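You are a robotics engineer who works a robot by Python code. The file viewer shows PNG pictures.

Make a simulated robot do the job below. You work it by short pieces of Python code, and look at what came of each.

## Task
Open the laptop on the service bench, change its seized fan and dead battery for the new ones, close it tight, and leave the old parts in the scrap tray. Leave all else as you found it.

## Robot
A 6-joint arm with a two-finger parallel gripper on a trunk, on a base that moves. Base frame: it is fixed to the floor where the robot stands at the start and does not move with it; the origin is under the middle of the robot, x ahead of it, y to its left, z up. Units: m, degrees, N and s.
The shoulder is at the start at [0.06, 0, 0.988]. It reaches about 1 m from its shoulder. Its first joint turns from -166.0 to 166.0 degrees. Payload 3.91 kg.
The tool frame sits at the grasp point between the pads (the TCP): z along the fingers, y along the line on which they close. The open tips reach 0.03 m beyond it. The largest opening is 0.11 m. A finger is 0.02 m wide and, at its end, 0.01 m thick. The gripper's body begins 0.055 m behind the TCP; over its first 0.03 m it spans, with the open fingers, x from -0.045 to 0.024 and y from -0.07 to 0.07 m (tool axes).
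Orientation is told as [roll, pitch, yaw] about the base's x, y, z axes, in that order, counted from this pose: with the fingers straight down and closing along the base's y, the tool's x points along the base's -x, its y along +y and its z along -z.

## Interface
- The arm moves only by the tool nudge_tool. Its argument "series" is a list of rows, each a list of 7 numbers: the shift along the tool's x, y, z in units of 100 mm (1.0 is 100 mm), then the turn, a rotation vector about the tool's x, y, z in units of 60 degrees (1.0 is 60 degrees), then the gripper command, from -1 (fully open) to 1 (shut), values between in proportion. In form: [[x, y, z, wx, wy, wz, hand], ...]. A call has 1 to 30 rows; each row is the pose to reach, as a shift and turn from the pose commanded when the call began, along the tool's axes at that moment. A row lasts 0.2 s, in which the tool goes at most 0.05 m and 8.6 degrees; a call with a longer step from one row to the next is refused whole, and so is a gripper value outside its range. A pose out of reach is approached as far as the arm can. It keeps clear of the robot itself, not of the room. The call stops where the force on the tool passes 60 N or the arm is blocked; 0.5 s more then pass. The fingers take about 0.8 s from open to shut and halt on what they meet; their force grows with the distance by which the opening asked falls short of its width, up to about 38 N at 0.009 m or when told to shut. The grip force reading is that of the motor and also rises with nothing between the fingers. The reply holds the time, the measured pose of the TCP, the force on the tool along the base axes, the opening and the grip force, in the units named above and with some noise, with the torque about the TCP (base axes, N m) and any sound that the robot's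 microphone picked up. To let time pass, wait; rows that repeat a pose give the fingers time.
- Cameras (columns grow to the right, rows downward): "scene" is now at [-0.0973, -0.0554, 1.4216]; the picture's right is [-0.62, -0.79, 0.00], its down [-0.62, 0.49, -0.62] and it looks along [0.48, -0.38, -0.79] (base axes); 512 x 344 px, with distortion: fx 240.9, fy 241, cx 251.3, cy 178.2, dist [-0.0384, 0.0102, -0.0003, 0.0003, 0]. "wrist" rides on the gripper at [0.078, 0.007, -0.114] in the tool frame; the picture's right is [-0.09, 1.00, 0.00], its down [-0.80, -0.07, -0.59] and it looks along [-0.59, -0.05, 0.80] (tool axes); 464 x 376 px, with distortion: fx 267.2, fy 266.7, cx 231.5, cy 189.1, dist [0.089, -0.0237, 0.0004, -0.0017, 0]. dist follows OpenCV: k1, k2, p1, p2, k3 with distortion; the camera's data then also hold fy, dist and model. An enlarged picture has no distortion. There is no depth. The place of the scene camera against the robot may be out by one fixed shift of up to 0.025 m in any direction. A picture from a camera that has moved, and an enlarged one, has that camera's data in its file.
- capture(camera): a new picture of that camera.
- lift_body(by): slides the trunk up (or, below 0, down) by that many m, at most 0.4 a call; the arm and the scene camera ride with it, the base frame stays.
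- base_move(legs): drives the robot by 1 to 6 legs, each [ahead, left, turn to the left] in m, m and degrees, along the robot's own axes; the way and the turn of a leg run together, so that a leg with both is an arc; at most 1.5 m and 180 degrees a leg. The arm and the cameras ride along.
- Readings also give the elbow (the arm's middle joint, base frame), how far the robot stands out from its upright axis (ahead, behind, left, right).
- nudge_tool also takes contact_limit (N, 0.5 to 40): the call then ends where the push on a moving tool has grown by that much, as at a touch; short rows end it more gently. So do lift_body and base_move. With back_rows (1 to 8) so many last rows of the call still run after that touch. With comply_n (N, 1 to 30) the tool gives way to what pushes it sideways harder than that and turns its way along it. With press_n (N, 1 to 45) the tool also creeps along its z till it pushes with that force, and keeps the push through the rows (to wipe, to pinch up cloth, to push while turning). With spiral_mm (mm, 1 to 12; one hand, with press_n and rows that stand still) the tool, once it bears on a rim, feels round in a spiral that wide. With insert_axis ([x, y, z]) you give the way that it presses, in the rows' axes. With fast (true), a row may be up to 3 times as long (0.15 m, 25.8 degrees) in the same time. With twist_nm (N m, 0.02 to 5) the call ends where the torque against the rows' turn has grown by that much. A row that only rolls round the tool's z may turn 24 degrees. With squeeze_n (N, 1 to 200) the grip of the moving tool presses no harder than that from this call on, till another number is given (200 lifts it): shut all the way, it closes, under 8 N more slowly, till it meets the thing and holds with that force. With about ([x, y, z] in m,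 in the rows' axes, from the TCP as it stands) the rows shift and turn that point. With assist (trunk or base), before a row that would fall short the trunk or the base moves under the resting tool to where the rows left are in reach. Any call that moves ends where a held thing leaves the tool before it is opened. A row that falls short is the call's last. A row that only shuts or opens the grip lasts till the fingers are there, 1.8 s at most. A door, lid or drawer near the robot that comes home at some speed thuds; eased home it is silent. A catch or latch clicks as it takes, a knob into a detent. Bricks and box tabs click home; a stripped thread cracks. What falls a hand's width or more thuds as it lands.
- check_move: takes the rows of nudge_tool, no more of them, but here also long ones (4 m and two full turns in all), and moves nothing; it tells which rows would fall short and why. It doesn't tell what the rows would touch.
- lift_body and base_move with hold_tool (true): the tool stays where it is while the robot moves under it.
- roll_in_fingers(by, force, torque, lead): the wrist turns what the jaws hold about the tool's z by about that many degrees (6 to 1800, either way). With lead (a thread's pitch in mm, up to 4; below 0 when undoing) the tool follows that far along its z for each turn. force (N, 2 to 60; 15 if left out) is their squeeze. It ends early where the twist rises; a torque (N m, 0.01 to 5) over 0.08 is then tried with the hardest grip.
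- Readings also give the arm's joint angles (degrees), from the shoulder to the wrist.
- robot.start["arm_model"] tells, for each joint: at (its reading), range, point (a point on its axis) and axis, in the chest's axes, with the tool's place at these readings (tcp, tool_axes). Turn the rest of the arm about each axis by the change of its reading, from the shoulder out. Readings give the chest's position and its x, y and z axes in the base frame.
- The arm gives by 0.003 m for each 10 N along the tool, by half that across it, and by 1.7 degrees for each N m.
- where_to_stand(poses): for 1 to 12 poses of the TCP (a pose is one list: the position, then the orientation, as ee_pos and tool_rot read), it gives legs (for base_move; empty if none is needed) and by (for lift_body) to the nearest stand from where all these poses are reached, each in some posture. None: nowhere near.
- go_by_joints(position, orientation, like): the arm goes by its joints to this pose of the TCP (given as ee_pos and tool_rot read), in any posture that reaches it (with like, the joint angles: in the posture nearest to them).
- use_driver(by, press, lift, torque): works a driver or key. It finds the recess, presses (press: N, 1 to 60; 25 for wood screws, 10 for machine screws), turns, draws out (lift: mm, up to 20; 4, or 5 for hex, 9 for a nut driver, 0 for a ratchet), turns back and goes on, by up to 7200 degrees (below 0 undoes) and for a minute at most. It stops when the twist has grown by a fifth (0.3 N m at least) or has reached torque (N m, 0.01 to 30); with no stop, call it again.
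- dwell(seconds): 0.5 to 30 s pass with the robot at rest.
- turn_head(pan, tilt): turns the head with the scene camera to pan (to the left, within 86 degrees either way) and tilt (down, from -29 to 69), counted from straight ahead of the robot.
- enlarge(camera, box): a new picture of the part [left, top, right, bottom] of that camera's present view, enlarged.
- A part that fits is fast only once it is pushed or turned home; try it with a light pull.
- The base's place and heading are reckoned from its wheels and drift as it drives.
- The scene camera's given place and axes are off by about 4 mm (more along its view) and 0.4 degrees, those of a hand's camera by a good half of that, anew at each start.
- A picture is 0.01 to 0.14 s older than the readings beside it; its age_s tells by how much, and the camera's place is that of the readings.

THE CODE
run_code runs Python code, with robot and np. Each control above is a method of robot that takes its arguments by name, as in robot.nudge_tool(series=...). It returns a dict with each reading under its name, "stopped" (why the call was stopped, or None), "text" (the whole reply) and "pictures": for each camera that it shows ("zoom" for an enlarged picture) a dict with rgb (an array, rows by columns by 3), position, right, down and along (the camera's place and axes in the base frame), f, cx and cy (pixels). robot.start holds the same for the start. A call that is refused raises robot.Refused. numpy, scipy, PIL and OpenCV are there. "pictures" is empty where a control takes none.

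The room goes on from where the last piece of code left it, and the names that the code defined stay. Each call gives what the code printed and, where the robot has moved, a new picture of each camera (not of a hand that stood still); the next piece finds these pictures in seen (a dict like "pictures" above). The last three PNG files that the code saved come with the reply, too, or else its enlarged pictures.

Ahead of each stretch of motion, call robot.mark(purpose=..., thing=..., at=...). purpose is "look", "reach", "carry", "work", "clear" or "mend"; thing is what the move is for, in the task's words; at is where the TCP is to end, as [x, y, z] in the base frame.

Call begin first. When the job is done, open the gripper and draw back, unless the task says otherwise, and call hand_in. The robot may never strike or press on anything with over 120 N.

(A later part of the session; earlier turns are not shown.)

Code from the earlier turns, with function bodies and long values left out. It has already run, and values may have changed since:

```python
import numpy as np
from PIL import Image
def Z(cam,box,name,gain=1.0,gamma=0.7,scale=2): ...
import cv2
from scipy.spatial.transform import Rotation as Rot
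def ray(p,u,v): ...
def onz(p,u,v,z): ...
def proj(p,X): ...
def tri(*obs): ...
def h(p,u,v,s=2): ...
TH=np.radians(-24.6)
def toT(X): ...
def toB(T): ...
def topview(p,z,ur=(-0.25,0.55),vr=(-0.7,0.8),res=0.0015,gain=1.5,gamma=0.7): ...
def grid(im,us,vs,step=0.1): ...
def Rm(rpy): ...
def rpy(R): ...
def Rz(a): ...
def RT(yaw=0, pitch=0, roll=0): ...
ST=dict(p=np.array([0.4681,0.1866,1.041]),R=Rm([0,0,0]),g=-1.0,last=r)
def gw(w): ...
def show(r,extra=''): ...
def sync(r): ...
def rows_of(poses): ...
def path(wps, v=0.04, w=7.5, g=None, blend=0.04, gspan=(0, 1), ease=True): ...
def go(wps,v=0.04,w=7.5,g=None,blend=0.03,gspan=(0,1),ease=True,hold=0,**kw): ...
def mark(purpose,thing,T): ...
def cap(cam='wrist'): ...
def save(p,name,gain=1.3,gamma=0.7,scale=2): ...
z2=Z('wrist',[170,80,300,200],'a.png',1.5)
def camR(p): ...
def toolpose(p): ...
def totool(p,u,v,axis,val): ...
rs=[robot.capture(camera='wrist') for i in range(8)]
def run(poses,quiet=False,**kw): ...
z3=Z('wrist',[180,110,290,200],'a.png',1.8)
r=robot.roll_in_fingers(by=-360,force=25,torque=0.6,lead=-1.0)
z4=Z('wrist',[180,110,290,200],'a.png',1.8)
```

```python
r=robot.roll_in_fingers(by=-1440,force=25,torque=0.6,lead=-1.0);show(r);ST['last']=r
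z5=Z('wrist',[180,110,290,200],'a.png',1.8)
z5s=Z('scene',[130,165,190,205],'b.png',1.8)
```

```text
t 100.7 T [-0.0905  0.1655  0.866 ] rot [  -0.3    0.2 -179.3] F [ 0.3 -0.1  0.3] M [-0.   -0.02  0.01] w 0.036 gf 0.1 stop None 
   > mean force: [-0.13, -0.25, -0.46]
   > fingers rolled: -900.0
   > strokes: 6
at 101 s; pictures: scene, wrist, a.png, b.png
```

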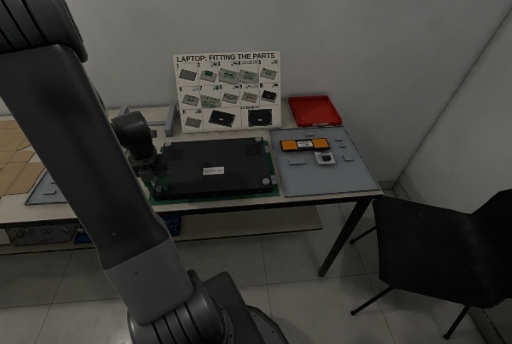

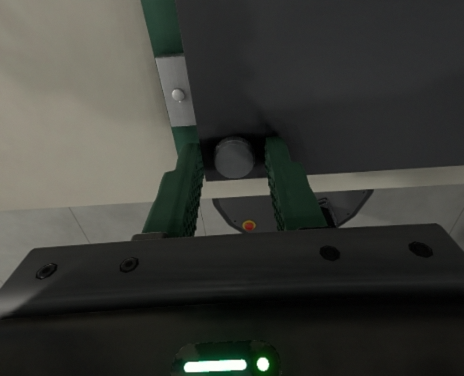

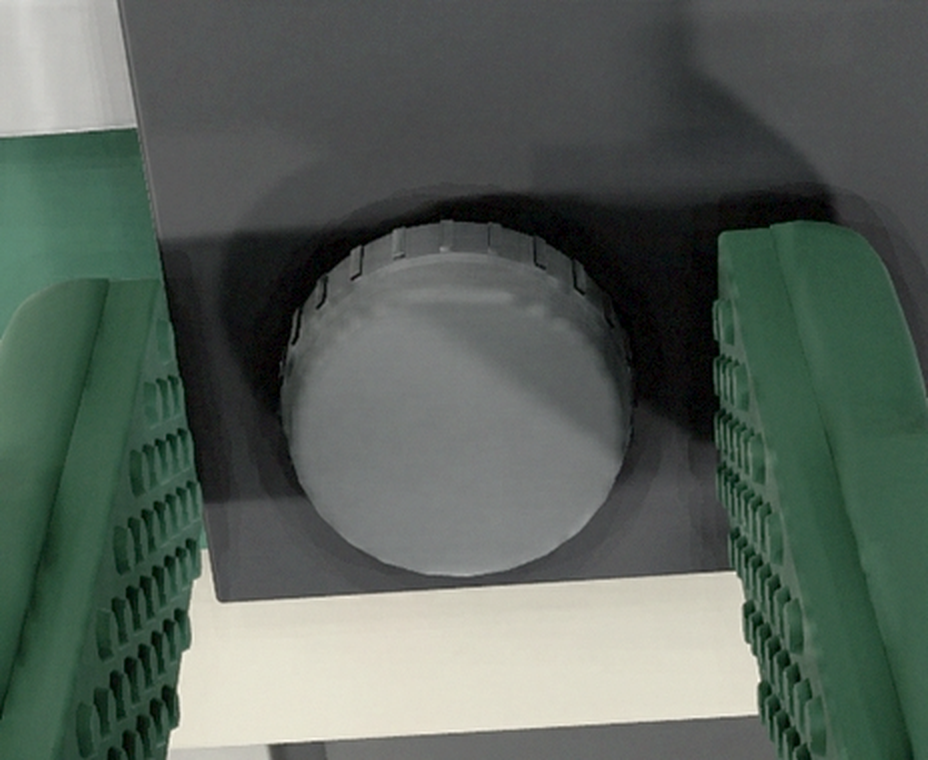

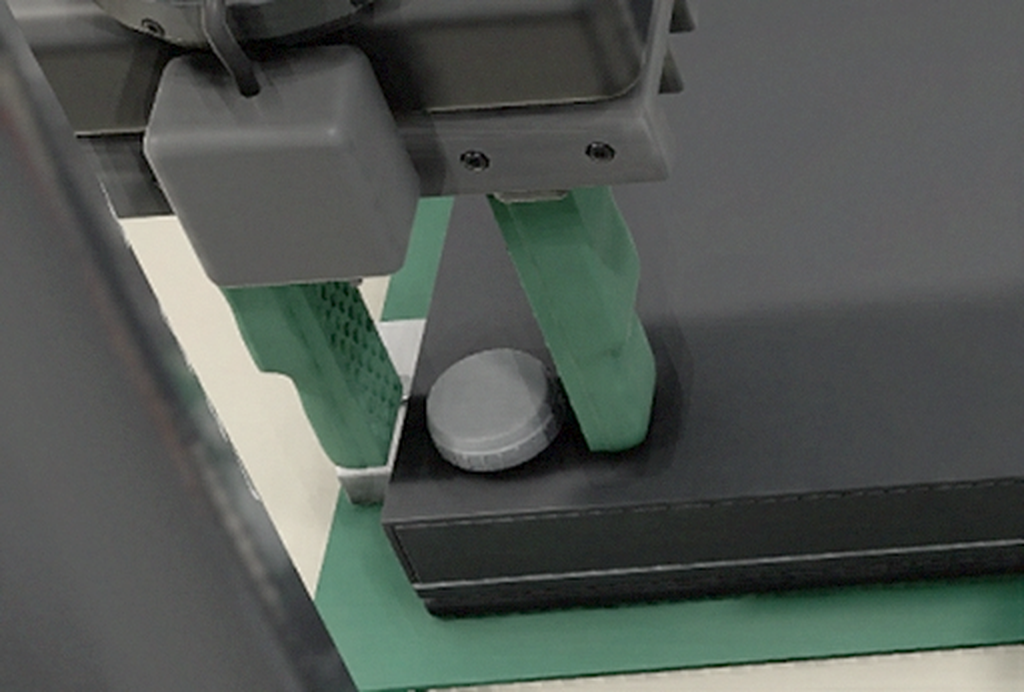

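```python
r=robot.roll_in_fingers(by=-1440,force=25,torque=0.6,lead=-1.0);show(r);ST['last']=r
print(r['text'])
z6=Z('wrist',[180,110,290,200],'a.png',1.8)
z6s=Z('scene',[130,165,190,205],'b.png',1.8)
```

```text
t 129.4 T [-0.0908  0.164   0.872 ] rot [ -0.3   0.2 170.8] F [ 0.2 -0.5  0.1] M [-0.02  0.    0.  ] w 0.0229 gf 22.8 stop it has come off its thread and is still held 
   > fingers rolled: -350.0
   > strokes: 3
   > stopped: it has come off its thread and is still held
time_s: 129.4
ee_pos: [0.4908, -0.0485, 0.872]
tool_rot: [-0.3, 0.2, 146.2]
contact_force: [0.0, -0.5, 0.1]
ft_torque: [-0.02, 0.01, 0.0]
grip_width: 0.0229
gripper_force: 22.8
joint angles: [-2.2, 35.4, 0.0, 99.7, 0.2, 44.6, -144.1]
elbow: [0.2674, 0.0082, 1.3691]
trunk travel left (down, up): [-0.403, 0.137]
robot x, y, heading: [-0.0033, 0.0013, -0.2]
stands out: [0.577, 0.28, 0.28, 0.28]
chest position: [0.0012, 0.0, 0.9872]
chest axes: [[1.0, 0.0, -0.0011], [0.0, 1.0, 0.0], [0.0011, 0.0, 1.0]]
head pan, tilt: [-29.9, 47.9]
fingers rolled: -350.0
strokes: 3
stopped: it has come off its thread and is still held
at 129 s; pictures: scene, wrist, a.png, b.png
```

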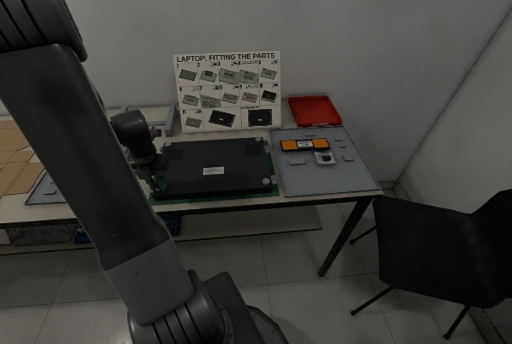

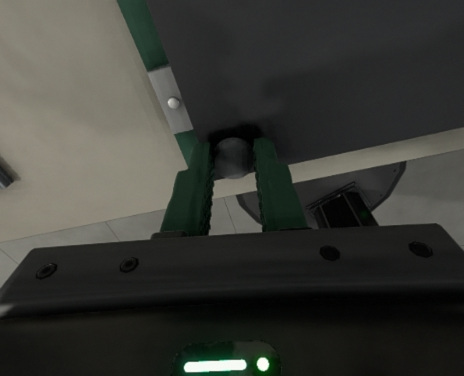

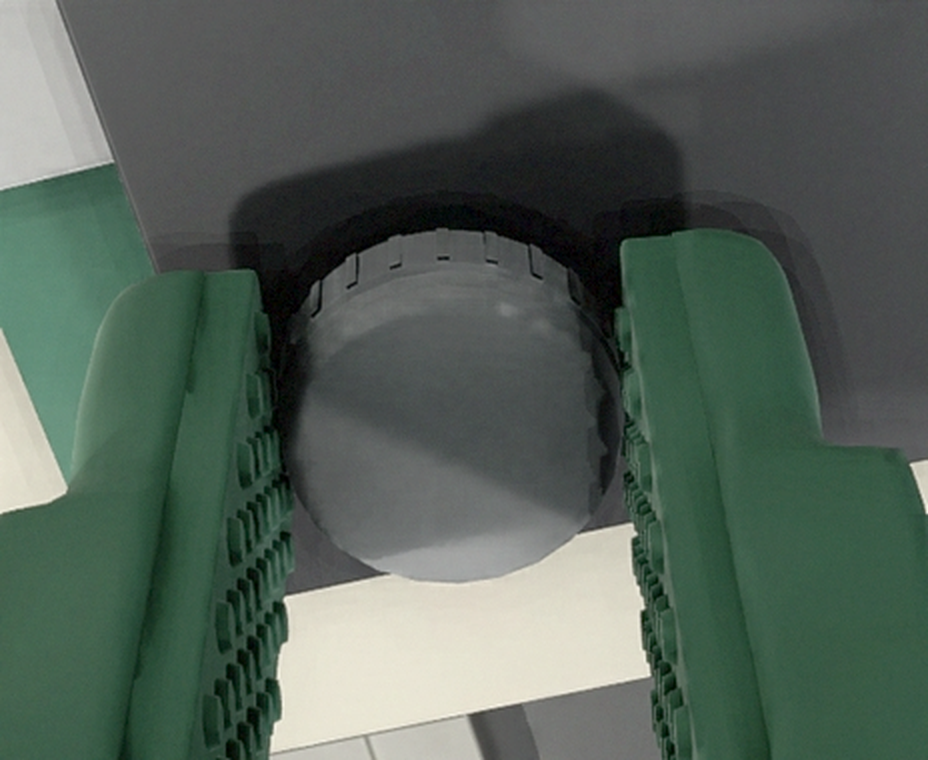

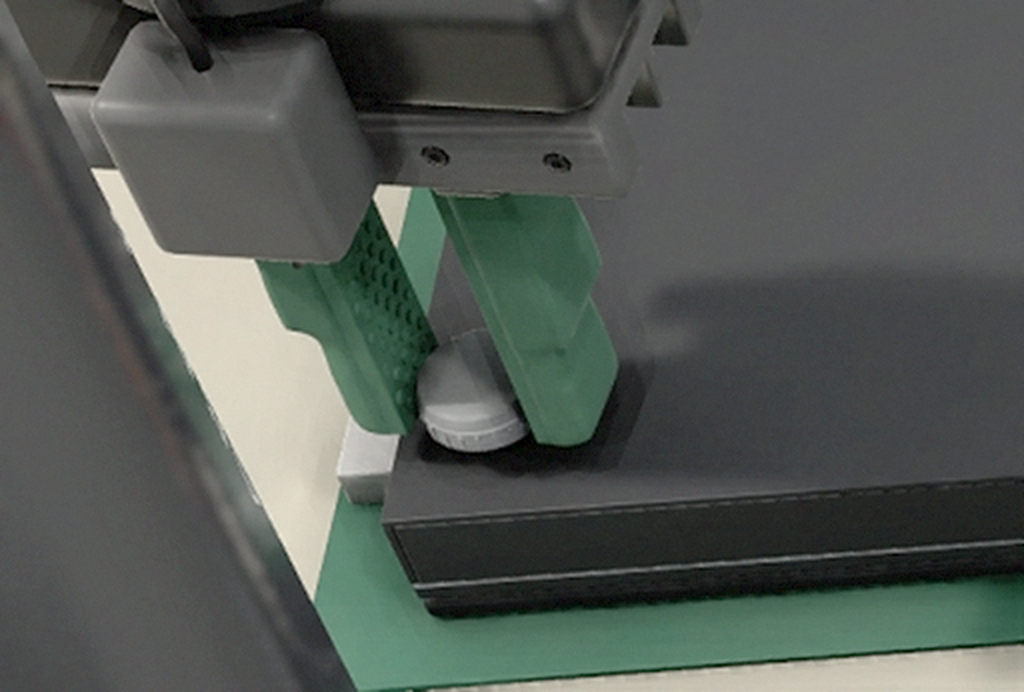

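```python
sync(r);ST['g']=1.0
mark('carry','near left cover screw',[-0.091,0.165,0.92])
r=go([(toB([-0.091,0.1645,0.925]),RT(170.8))],v=0.025,squeeze_n=25)
z7=Z('wrist',[170,80,300,200],'a.png',1.8)
z7s=Z('scene',[125,155,185,200],'b.png',1.8)
```

```text
t 130.5 T [-0.0919  0.1657  0.9261] rot [ -0.3   0.2 170.8] F [-0.4 -0.1 -0.1] M [ 0.    0.   -0.01] w 0.0229 gf 22.2 stop None 
   > joints allow a turn about the tool's z of: [310.0, -20.0]
at 130 s; pictures: scene, wrist, a.png, b.png
```

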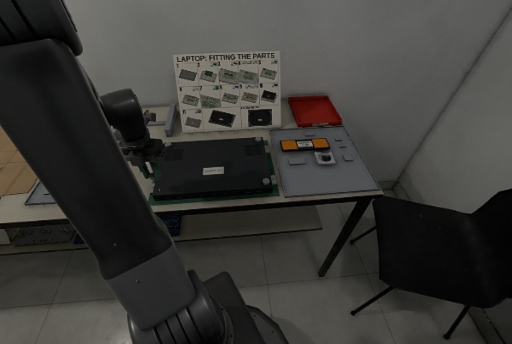

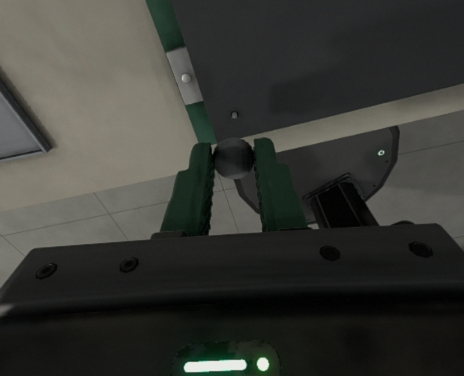

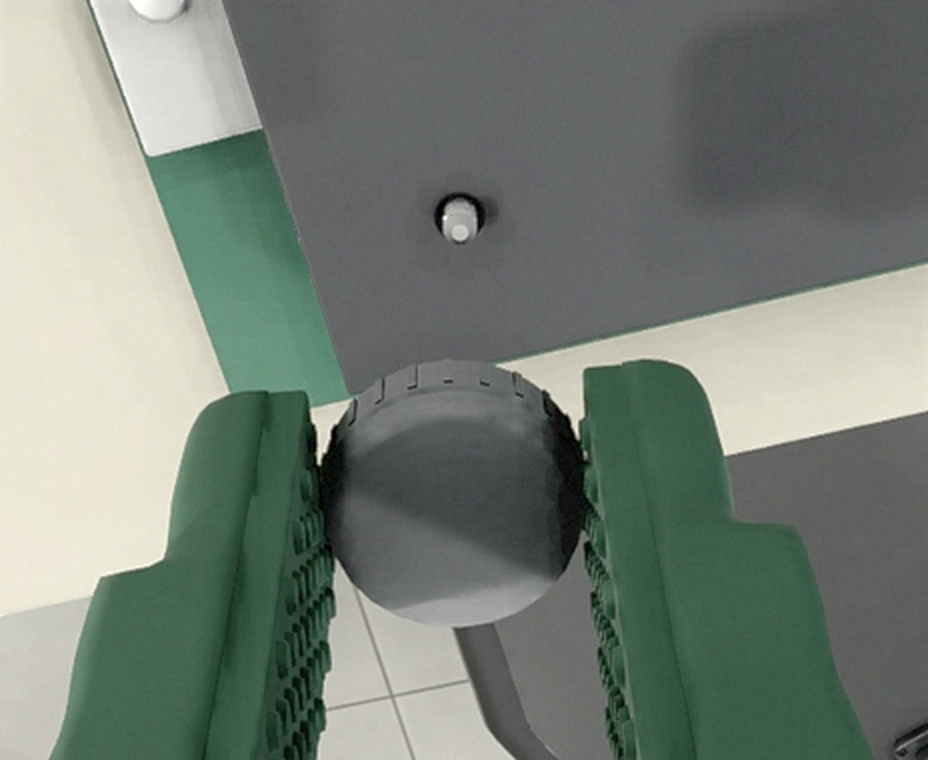

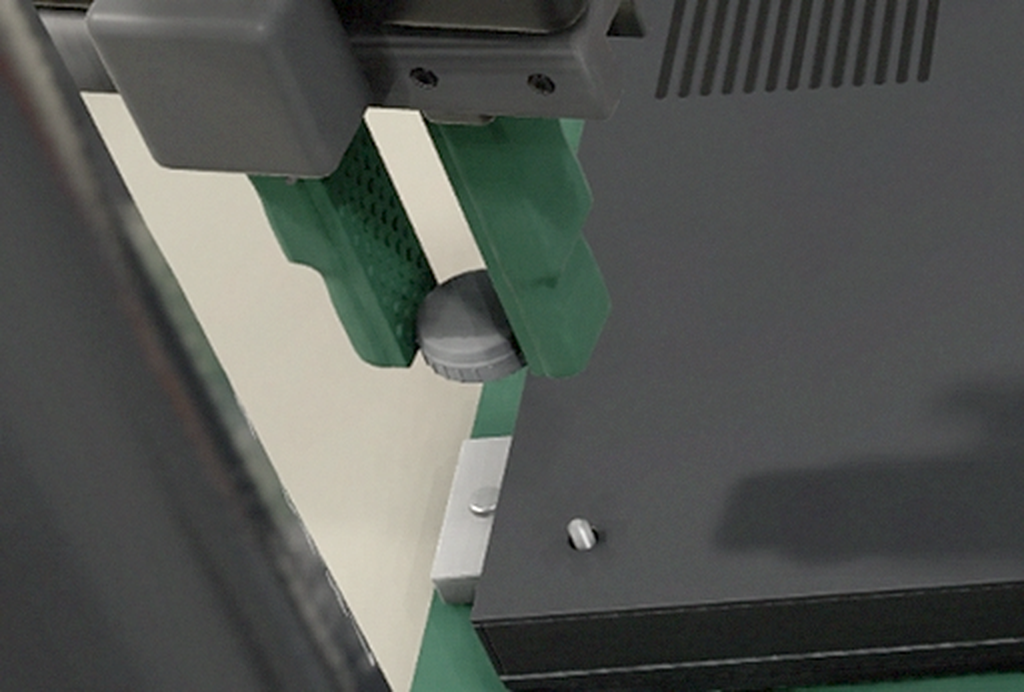

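```python
mark('carry','near left cover nut',[-0.09,-0.43,0.836])
r=go([(toB([-0.10,-0.10,0.97]),RT(85)),(toB([-0.09,-0.43,0.95]),RT(0))],v=0.04,w=8,squeeze_n=25)
W2=cap();save(W2,'a.png',1.4)
z8=Z('wrist',[232,60,464,240],'b.png',1.6)
z8b=Z('wrist',[120,100,352,260],'c.png',1.4)
```

```text
t 136.1 T [-0.0898 -0.4291  0.948 ] rot [0.1 0.1 0.2] F [ 0.3 -0.1 -0.5] M [0.01 0.   0.02] w 0.0229 gf 22.6 stop None 
   > joints allow a turn about the tool's z of: [210.0, -130.0]
at 136 s; pictures: scene, wrist, a.png, b.png, c.png
```

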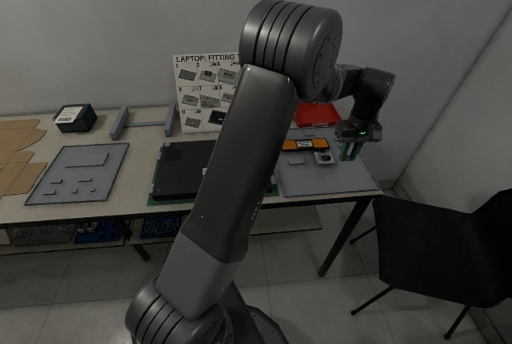

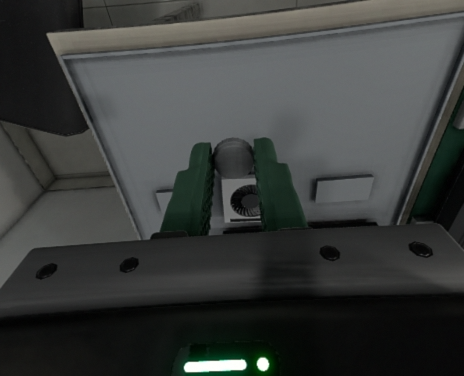

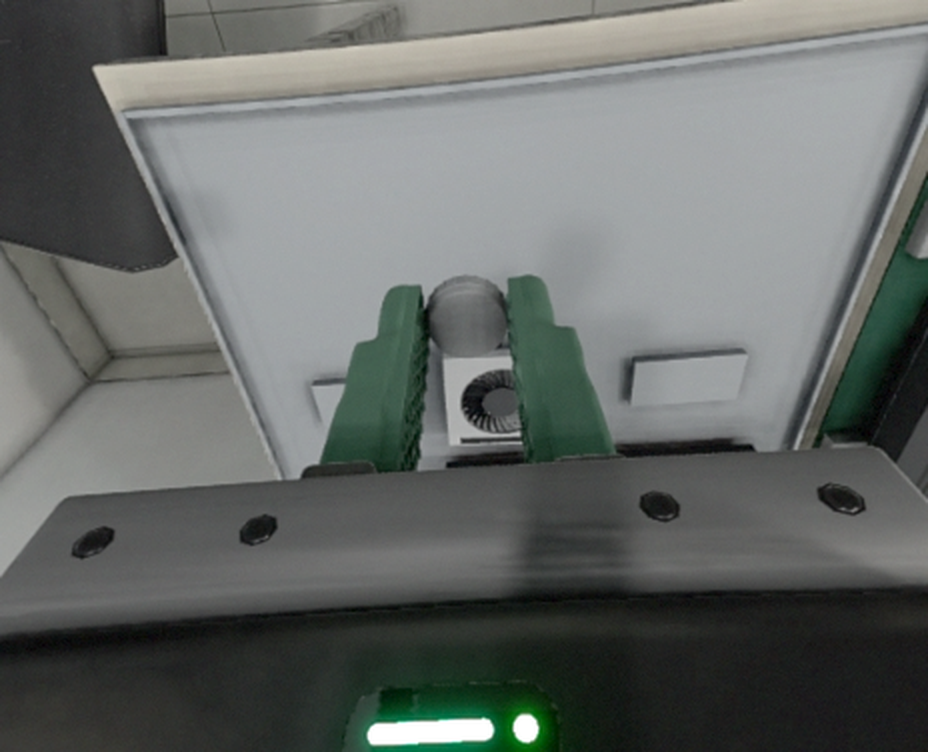

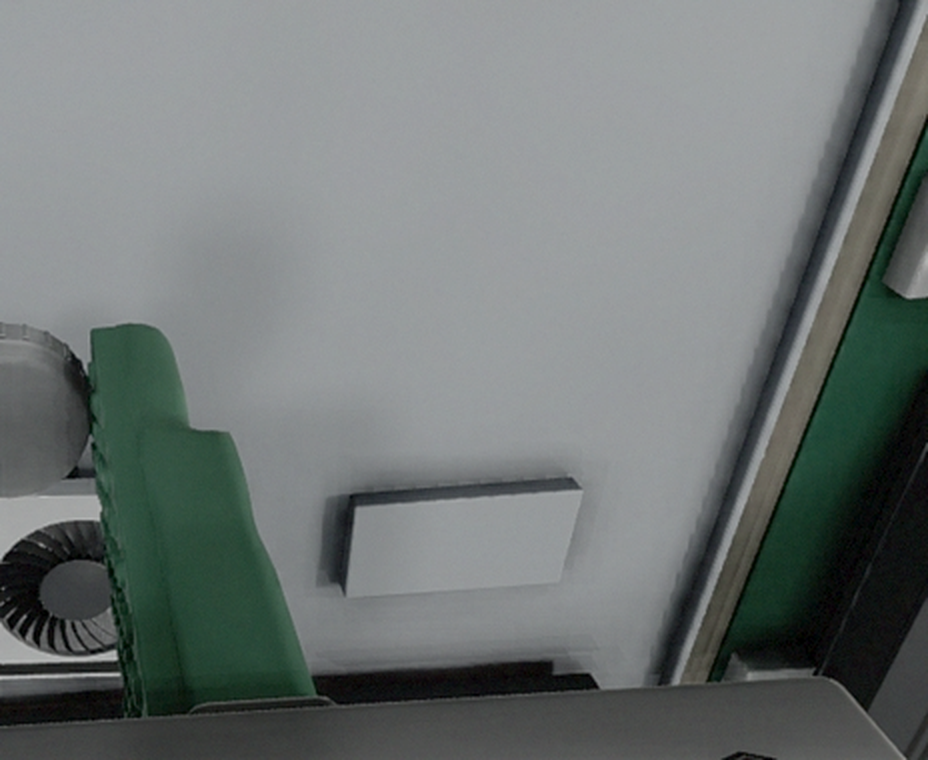

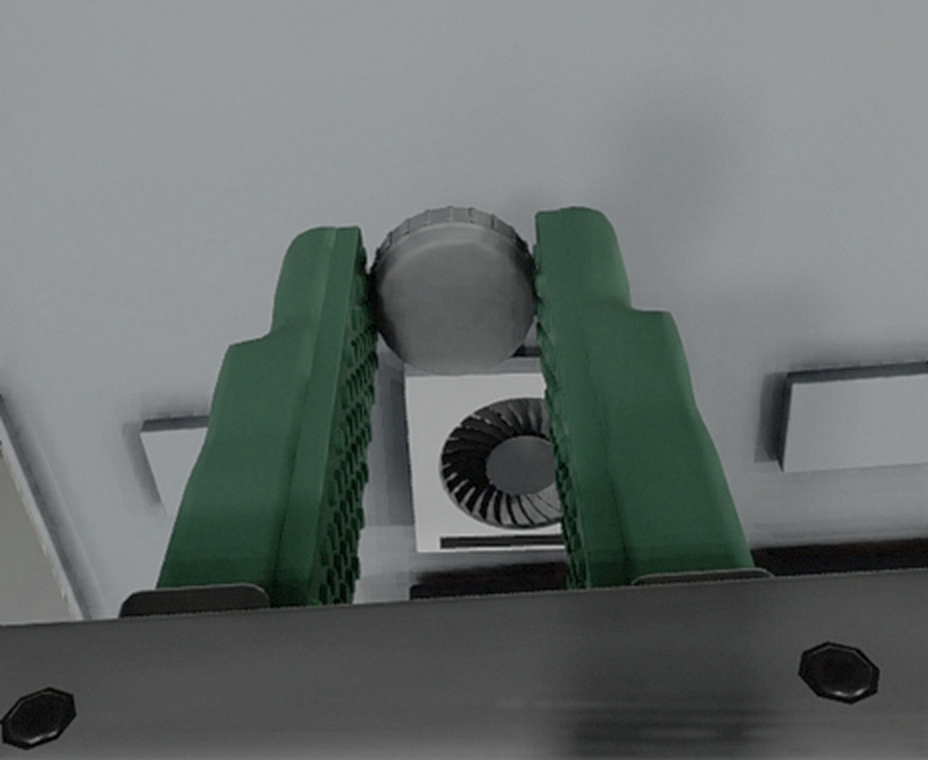

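```python
sL=Z('scene',[0,90,190,220],'a.png',1.5)
sL2=Z('scene',[0,190,200,270],'b.png',2.0)
r=go([(toB([-0.09,-0.43,0.845]),RT(0))],v=0.035,squeeze_n=25)
r=go([(toB([-0.09,-0.43,0.826]),RT(0))],v=0.003,ease=False,contact_limit=2.5)
z9=Z('wrist',[180,110,290,200],'c.png',1.8)
```

```text
t 137.7 T [-0.0885 -0.4298  0.8419] rot [0.1 0.1 0.2] F [ 0.5  0.7 -0.6] M [-0.01  0.07  0.03] w 0.0229 gf 22.4 stop None 
   > joints allow a turn about the tool's z of: [210.0, -130.0]
t 139.3 T [-0.09   -0.4295  0.835 ] rot [0.1 0.1 0.2] F [ 0.3  0.5 -0.2] M [-0.03 -0.03 -0.01] w 0.0229 gf 22.0 stop stopped in row 6: the force on the tool changed by as much as was asked; the commanded pose now lies on the row's line, as far along as the tool got 
   > joints allow a turn about the tool's z of: [210.0, -130.0]
   > stopped in row 6: the force on the tool changed by as much as was asked; the commanded pose now lies on the row's line, as far along as the tool got
at 139 s; pictures: scene, wrist, a.png, b.png, c.png
```

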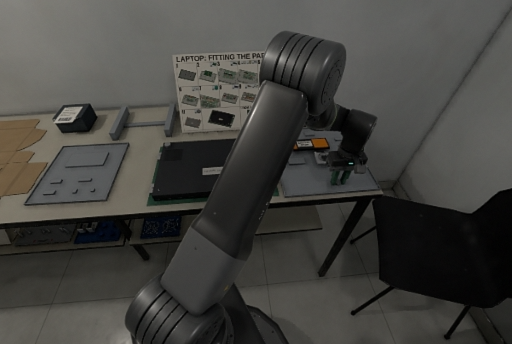

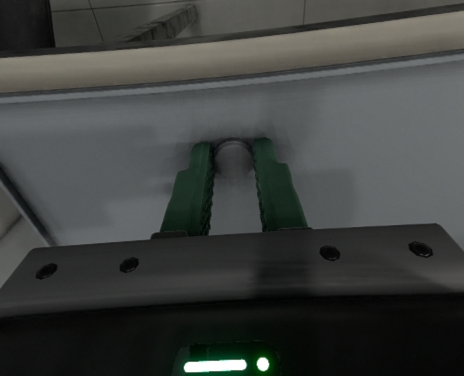

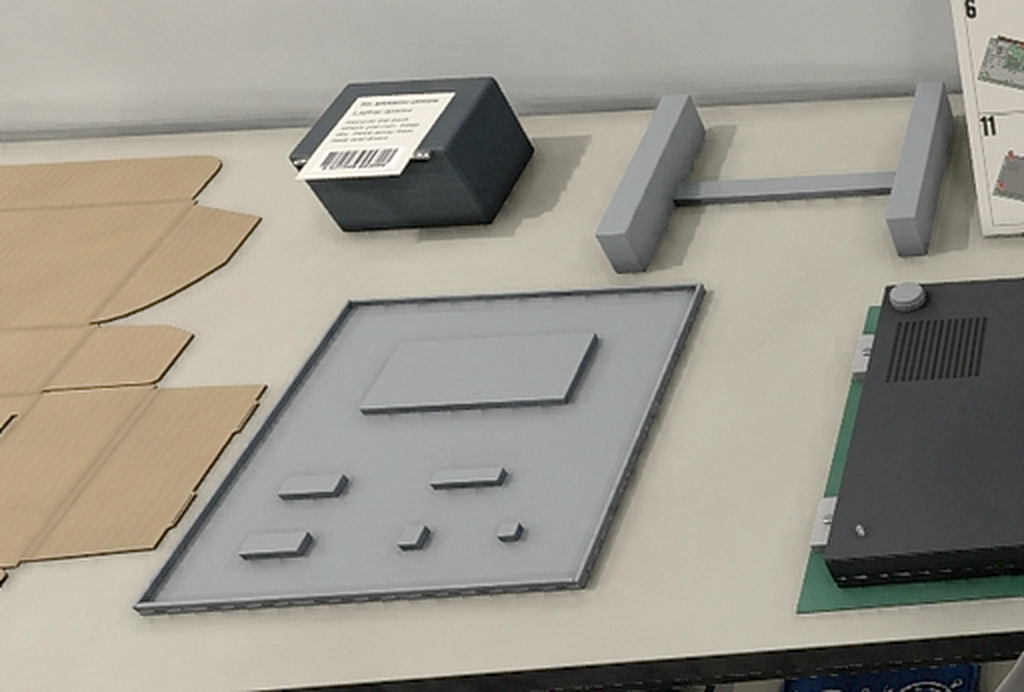

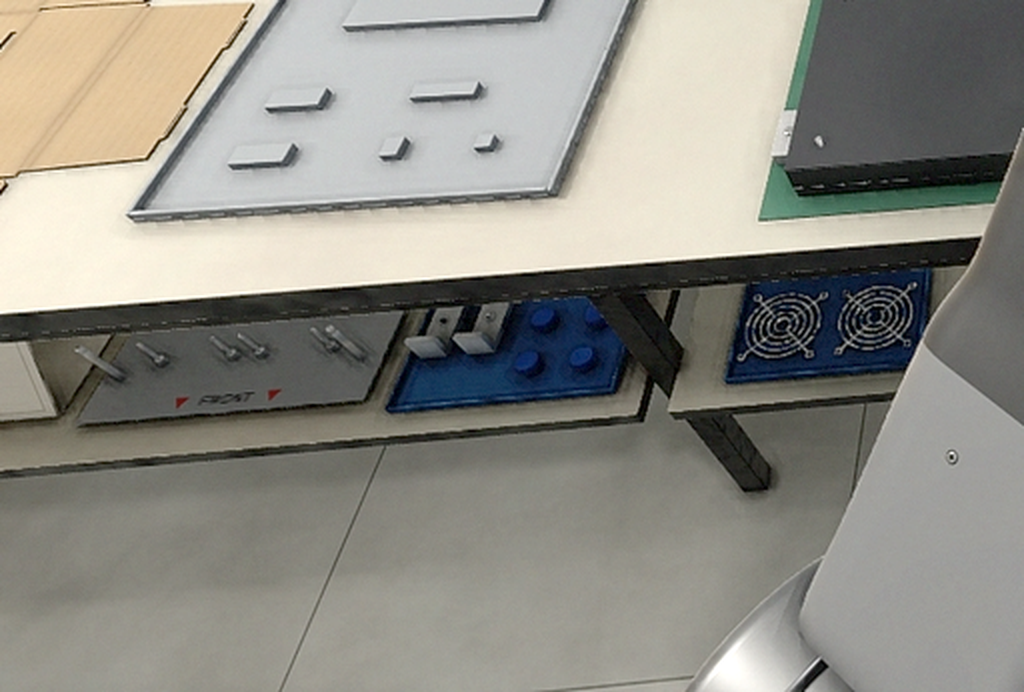

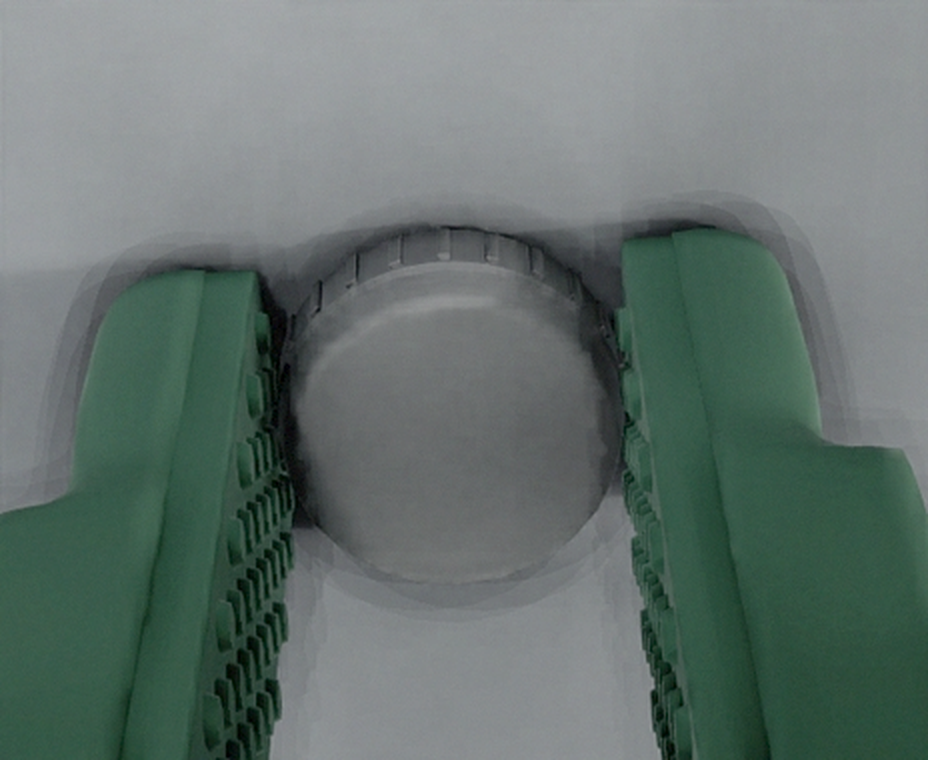

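```python
NUT={'NL':np.array([-0.0908,0.1650])};PARK={'NL':np.array([-0.09,-0.43])}
def ungrip(w,**kw):
    return run([(ST['p'],ST['R'],gw(w))],**kw)
mark('clear','near left cover nut',[-0.09,-0.43,0.88])
ungrip(0.036)
mark('reach','far left cover nut',[0.126,0.166,0.863])
r=go([(toB([-0.09,-0.43,0.90]),RT(0)),(toB([0.08,0.05,0.95]),RT(0)),(toB([0.126,0.166,0.90]),RT(0))],v=0.045,hold=1)
def rect(p,z,cu,cv_,half=0.03,res=0.0001,gain=1.6):
    return topview(p,z,(cu-half,cu+half),(cv_-half,cv_+half),res,gain)
def zoom_at(T,halfpx=50,cam='wrist'):
    p=cap(cam);u,v=proj(p,toB(T));H,W=p['rgb'].shape[:2];a=W/H
    l=int(np.clip(u-halfpx*a,0,W-2*halfpx*a));t=int(np.clip(v-halfpx,0,H-2*halfpx))
    return robot.enlarge(camera=cam,box=[l,t,int(l+2*halfpx*a),int(t+2*halfpx)])['pictures']['zoom']
def fit_circle(p,z,guess,rad,arc=(-100,100),name='a.png',half=0.025,sign=1,search=0.006):
    res=0.0001
    im,us,vs=rect(p,z,guess[0],guess[1],half,res);g=cv2.GaussianBlur(im.astype('f4').mean(2),(0,0),1.5)
    cam=toT(p['position']);a0=np.arctan2(guess[1]-cam[1],guess[0]-cam[0]);an=a0+np.radians(np.linspace(*arc,60))
    def samp(u,v): return cv2.remap(g,((vs[0]-v)/res).astype('f4'),((us[0]-u)/res).astype('f4'),cv2.INTER_LINEAR,borderMode=cv2.BORDER_REPLICATE)
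    d=np.arange(-search,search,0.0001);DU,DV=np.meshgrid(d,d,indexing='ij');DU=DU.ravel()[:,None]+guess[0];DV=DV.ravel()[:,None]+guess[1]
    sc=sign*(samp(DU+(rad-0.0003)*np.cos(an),DV+(rad-0.0003)*np.sin(an))-samp(DU+(rad+0.0003)*np.cos(an),DV+(rad+0.0003)*np.sin(an)))
    sc=np.clip(sc,-15,15).mean(1);k=sc.argmax();c=np.array([DU[k,0],DV[k,0]])
    im=im.copy();cv2.circle(im,(int(round((vs[0]-c[1])/res)),int(round((us[0]-c[0])/res))),int(rad/res),(255,0,0),1)
    if name: Image.fromarray(im).save(name)
    return c,sc[k]
print('NL ref',fit_circle(z2,0.8435,[-0.091,0.165],0.012,name='b.png'),fit_circle(z3,0.8435,[-0.091,0.165],0.012,name=None),fit_circle(z4,0.8445,[-0.091,0.165],0.012,name=None))
zz=zoom_at([0.126,0.166,0.844]);print(fit_circle(zz,0.8435,[0.126,0.166],0.012))
```

```text
t 140.2 T [-0.0903 -0.4291  0.8353] rot [0.2 0.1 0.2] F [-0.5 -0.2  0.5] M [0.01 0.02 0.03] w 0.0359 gf 0.1 stop None 
   > mean force: [0.3, 0.02, -0.23]
   > joints allow a turn about the tool's z of: [210.0, -130.0]
t 144.8 T [0.1242 0.1651 0.8977] rot [ 0.2  0.1 -0. ] F [ 0.7  0.2 -0.5] M [-0.01 -0.02  0.03] w 0.0359 gf 0.1 stop None 
   > joints allow a turn about the tool's z of: [150.0, -190.0]
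NL ref (array([-0.0912,  0.1655]), np.float32(15.0)) (array([-0.0908,  0.1651]), np.float32(14.901582)) (array([-0.0902,  0.1639]), np.float32(13.848795))
(array([0.1285, 0.1659]), np.float32(15.0))
at 145 s; pictures: scene, wrist, b.png, a.png
```

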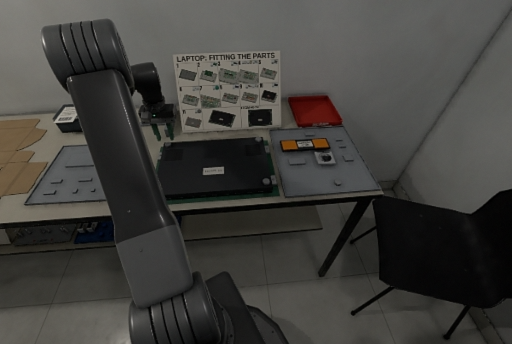

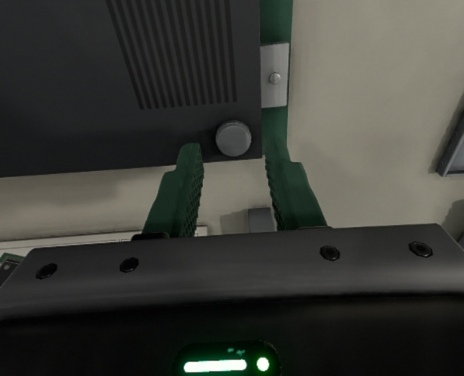

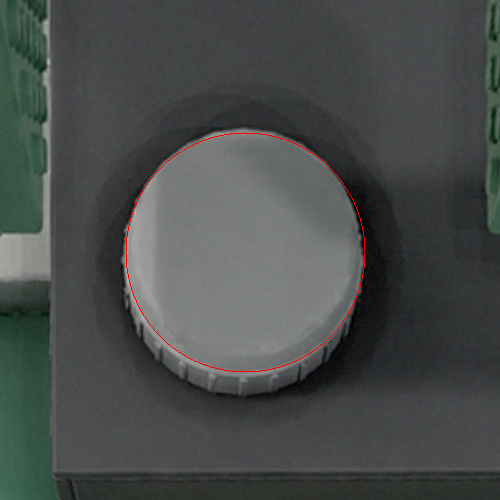

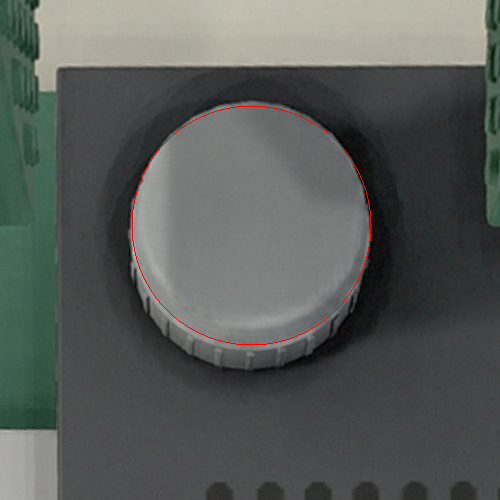

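```python
def unscrew(name,uv,z=0.8632,w=0.032,lead=-1.0,force=25,yaw=0):
    r=go([(toB([uv[0],uv[1],z]),RT(yaw))],v=0.015,g=gw(w),contact_limit=6)
    if r['stopped']: return r
    mark('work',name,[uv[0],uv[1],z+0.008])
    for i in range(3):
        r=robot.roll_in_fingers(by=-1800,force=force,torque=0.6,lead=lead);show(r);sync(r)
        if r['stopped']: break
    ST['g']=1.0 if r['gripper_force']>5 else gw(r['grip_width'])
    return r
NUT['FL']=np.array([0.129,0.1653])
r=unscrew('far left cover nut',NUT['FL'])
```

```text
t 147.0 T [0.1286 0.1633 0.8633] rot [ 0.1  0.2 -0. ] F [ 0.2 -0.2  0.2] M [ 0.03 -0.03 -0.02] w 0.0319 gf 0.1 stop None 
   > joints allow a turn about the tool's z of: [150.0, -190.0]
t 220.6 T [0.1294 0.1665 0.8652] rot [  0.1  -0.5 170. ] F [ 0.6 -0.4 -0.9] M [-0.02  0.    0.  ] w 0.0361 gf 0.0 stop None 
   > mean force: [-0.31, 0.02, -0.39]
   > fingers rolled: -1070.0
   > strokes: 7
t 261.9 T [0.1295 0.165  0.8733] rot [  0.5  -0.5 170.4] F [ 0.2  0.3 -0.6] M [ 0.01  0.   -0.02] w 0.023 gf 22.1 stop it has come off its thread and is still held 
   > fingers rolled: -540.0
   > strokes: 4
   > stopped: it has come off its thread and is still held
at 262 s; pictures: scene, wrist
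```

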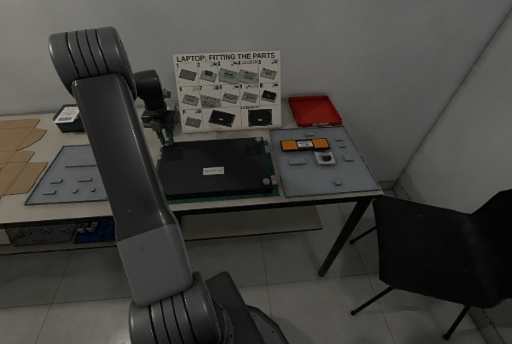

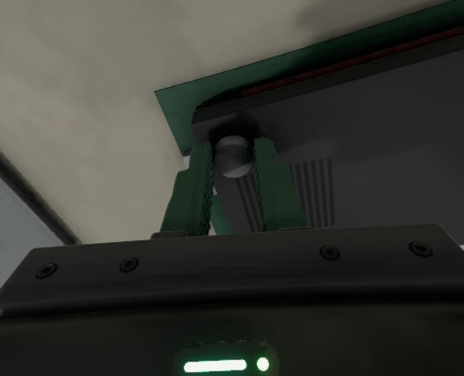

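```python
zb=Z('wrist',[140,0,464,200],'a.png',3.0,0.6)
zb2=Z('wrist',[170,60,300,150],'b.png',3.5,0.6)
zb3=Z('wrist',[340,0,464,100],'c.png',3.5,0.6)
```

```text
at 262 s; pictures: a.png, b.png, c.png
```

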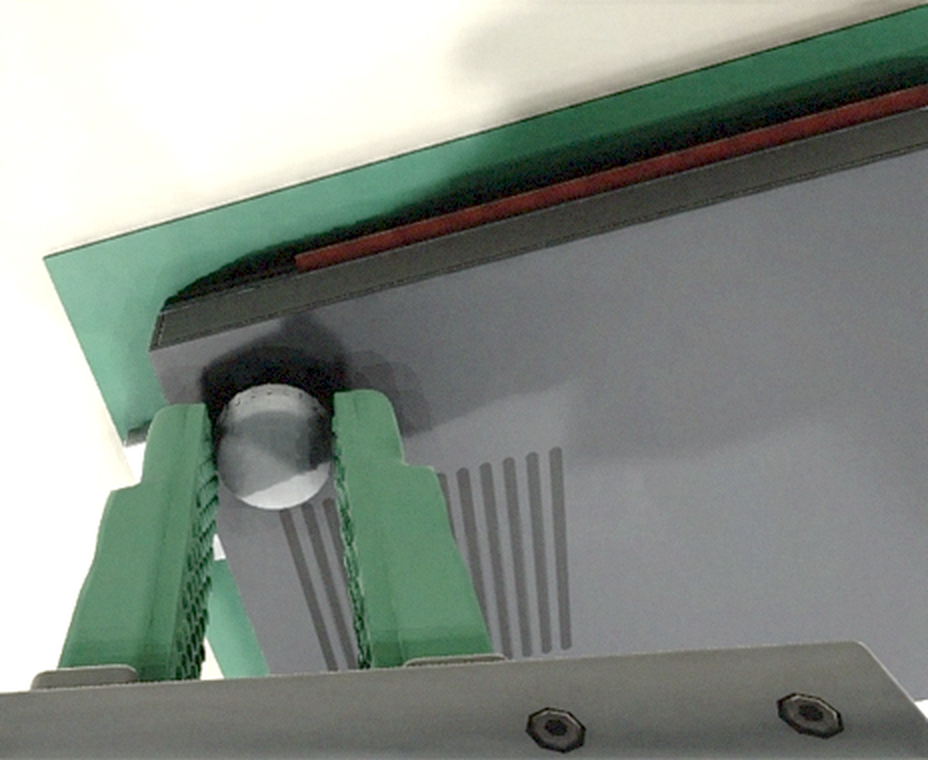

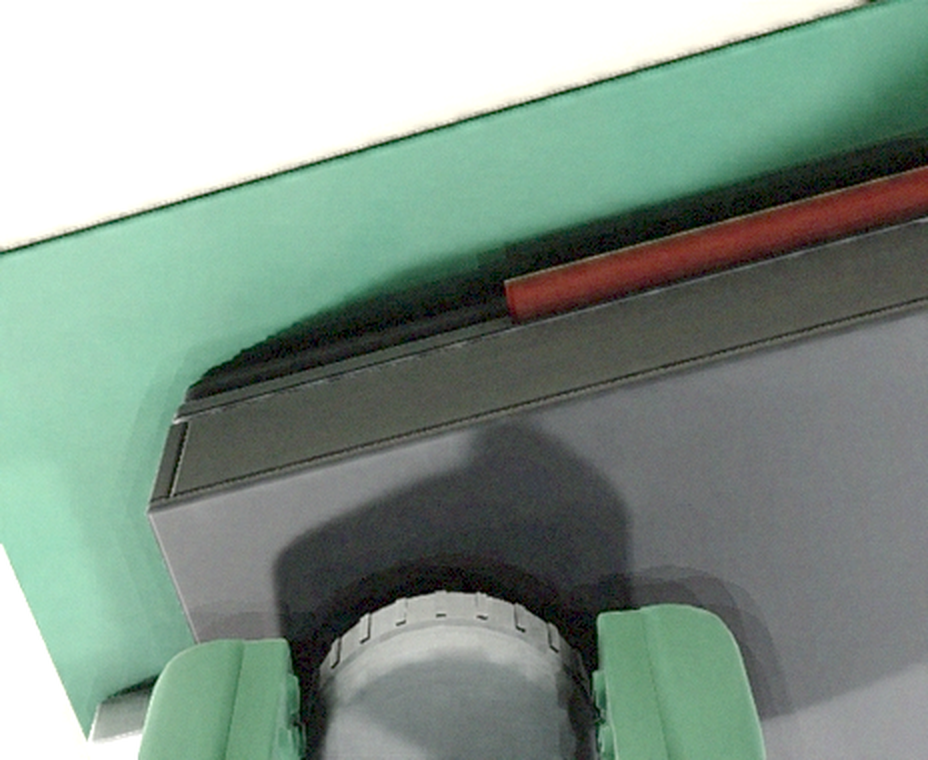

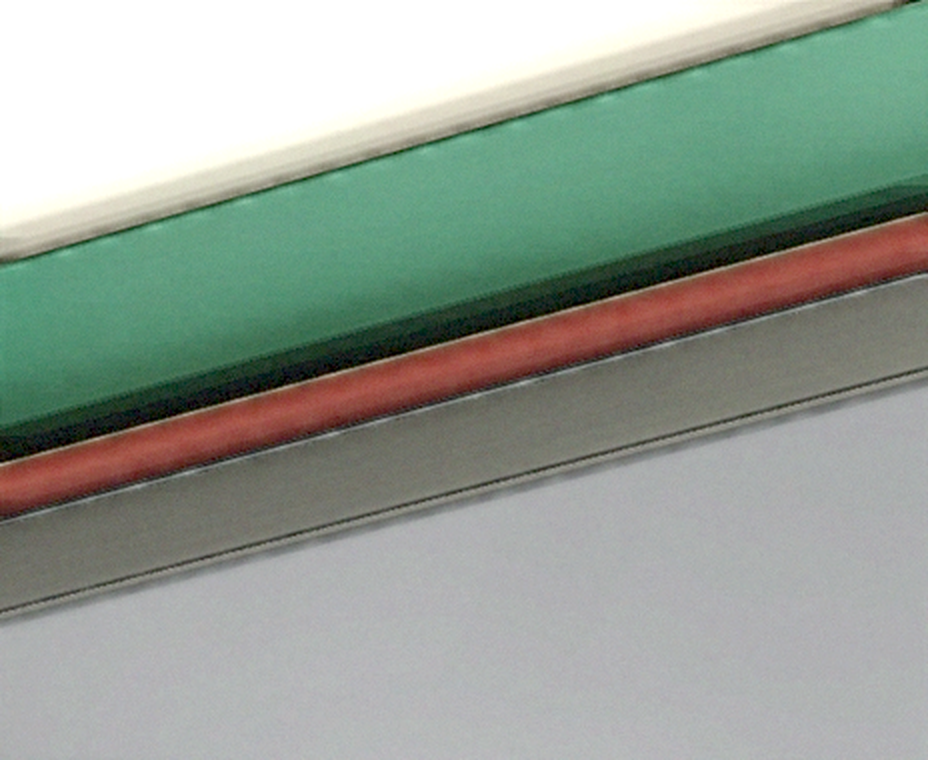

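```python
def Tp(): return toT(ST['p'])
def yawT(): return rpy(Rz(-np.degrees(TH))@ST['R'])[2]%360
def park(name,key,uv,zt=0.835,sq=25,wopen=0.036):
    PARK[key]=np.array(uv);t=Tp();y=yawT()
    mark('carry',name,[uv[0],uv[1],zt])
    mid=(t[:2]+np.array(uv))/2
    r=go([(toB([t[0],t[1],0.905]),None),(toB([mid[0],mid[1],0.93]),RT(y/2)),(toB([uv[0],uv[1],0.885]),RT(0)),(toB([uv[0],uv[1],zt+0.009]),RT(0))],v=0.04,w=8.3,blend=0.02,squeeze_n=sq)
    if r['stopped']: return r
    r=go([(toB([uv[0],uv[1],zt-0.006]),RT(0))],v=0.003,ease=False,contact_limit=2.5)
    if not r['stopped']: print('NO TOUCH');return r
    mark('clear',name,[uv[0],uv[1],0.88])
    return ungrip(wopen)
r=park('far left cover nut','FL',[-0.09,-0.38])
mark('reach','far right cover nut',[0.129,-0.175,0.863])
r=go([(toB([-0.09,-0.38,0.90]),RT(0)),(toB([0.07,-0.23,0.925]),RT(0)),(toB([0.129,-0.175,0.90]),RT(0))],v=0.04,hold=1)
zz=zoom_at([0.129,-0.175,0.844]);print(fit_circle(zz,0.8435,[0.129,-0.175],0.012))
```

```text
t 267.1 T [-0.0899 -0.3803  0.8441] rot [-0.3 -0.1 -0.2] F [0.  0.2 0. ] M [ 0.01 -0.03 -0.01] w 0.023 gf 21.5 stop None 
   > joints allow a turn about the tool's z of: [210.0, -130.0]
t 268.5 T [-0.0908 -0.379   0.8348] rot [-0.1 -0.1 -0.1] F [ 0.2 -0.   0.3] M [0.02 0.01 0.02] w 0.023 gf 22.3 stop stopped in row 4: the force on the tool changed by as much as was asked; the commanded pose now lies on the row's line, as far along as the tool got 
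   > joints allow a turn about the tool's z of: [210.0, -130.0]
   > stopped in row 4: the force on the tool changed by as much as was asked; the commanded pose now lies on the row's line, as far along as the tool got
t 269.8 T [-0.0905 -0.3779  0.8355] rot [-0.1 -0.1 -0.1] F [0.6 0.2 0.3] M [-0.01 -0.    0.  ] w 0.0358 gf 0.1 stop None 
   > mean force: [-0.11, -0.1, -0.04]
   > joints allow a turn about the tool's z of: [210.0, -130.0]
t 272.6 T [ 0.128  -0.1768  0.8989] rot [-0.1  0.  -0.1] F [-0.2  0.7 -0.1] M [ 0.02 -0.01  0.03] w 0.0358 gf 0.1 stop None 
   > joints allow a turn about the tool's z of: [180.0, -160.0]
(array([ 0.1296, -0.1776]), np.float32(15.0))
at 273 s; pictures: scene, wrist, a.png
```

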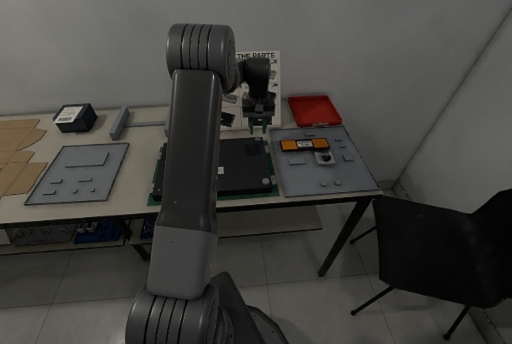

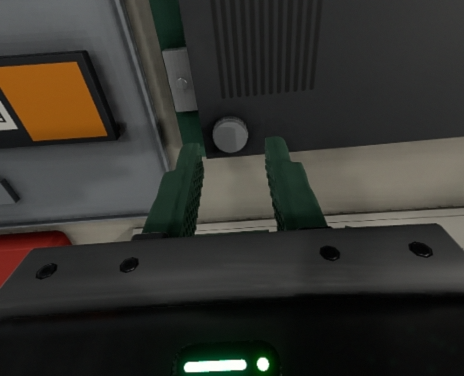

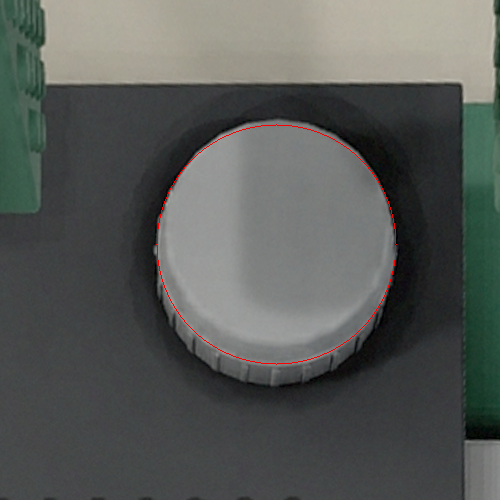

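```python
zbat1=robot.enlarge(camera='wrist',box=[0,30,150,160])['pictures']['zoom']
NUT['FR']=np.array([0.1299,-0.178])
r=unscrew('far right cover nut',NUT['FR'])
if r['stopped'] and 'come off' in r['stopped']:
    zr=Z('wrist',[200,60,464,240],'b.png',2.5,0.6)
    r=park('far right cover nut','FR',[-0.09,-0.33])
    mark('reach','near right cover nut',[-0.09,-0.179,0.863])
    r=go([(toB([-0.09,-0.33,0.90]),RT(0)),(toB([-0.09,-0.179,0.905]),RT(0))],v=0.04,hold=1)
    zz=zoom_at([-0.09,-0.179,0.844]);print(fit_circle(zz,0.8435,[-0.09,-0.179],0.012))
```

```text
t 274.7 T [ 0.1298 -0.1766  0.8618] rot [ 0.   0.  -0.1] F [-0.4 -0.7  1. ] M [0.06 0.03 0.  ] w 0.0319 gf 0.1 stop None 
   > joints allow a turn about the tool's z of: [180.0, -160.0]
t 335.8 T [ 0.1305 -0.1791  0.8642] rot [  0.1  -0.9 140.4] F [ 0.4 -0.1  0.2] M [-0.01 -0.09  0.  ] w 0.0371 gf 0.1 stop None 
   > mean force: [0.08, 0.73, -0.01]
   > fingers rolled: -860.0
   > strokes: 6
t 390.9 T [ 0.1317 -0.1784  0.8733] rot [  1.   -1.4 140.8] F [-0.6  0.3  0.7] M [0.   0.   0.02] w 0.0229 gf 22.2 stop it has come off its thread and is still held 
   > fingers rolled: -720.0
   > strokes: 5
   > stopped: it has come off its thread and is still held
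t 395.6 T [-0.0906 -0.3305  0.8426] rot [-0.1 -0.3  0. ] F [0.2 0.7 0. ] M [-0.02 -0.01 -0.04] w 0.0229 gf 21.9 stop None 
   > joints allow a turn about the tool's z of: [200.0, -130.0]
t 397.0 T [-0.0916 -0.3297  0.8361] rot [-0.1 -0.3  0. ] F [ 0.1 -0.2 -0.1] M [ 0.02  0.03 -0.01] w 0.0229 gf 21.7 stop stopped in row 5: the force on the tool changed by as much as was asked; the commanded pose now lies on the row's line, as far along as the tool got 
   > joints allow a turn about the tool's z of: [200.0, -130.0]
   > stopped in row 5: the force on the tool changed by as much as was asked; the commanded pose now lies on the row's line, as far along as the tool got
t 397.8 T [-0.0893 -0.3315  0.8357] rot [-0.1 -0.3  0. ] F [ 0.3 -0.5  0. ] M [ 0.01 -0.03  0.  ] w 0.0359 gf 0.2 stop None 
   > mean force: [0.02, 0.23, -0.15]
   > joints allow a turn about the tool's z of: [200.0, -130.0]
t 399.6 T [-0.091  -0.18    0.9039] rot [-0.2 -0.3 -0. ] F [-0.4 -0.5 -1.1] M [ 0.04 -0.02  0.  ] w 0.0359 gf 0.0 stop None 
   > joints allow a turn about the tool's z of: [190.0, -150.0]
(array([-0.0893, -0.1783]), np.float32(15.0))
at 400 s; pictures: scene, wrist, b.png, a.png
```

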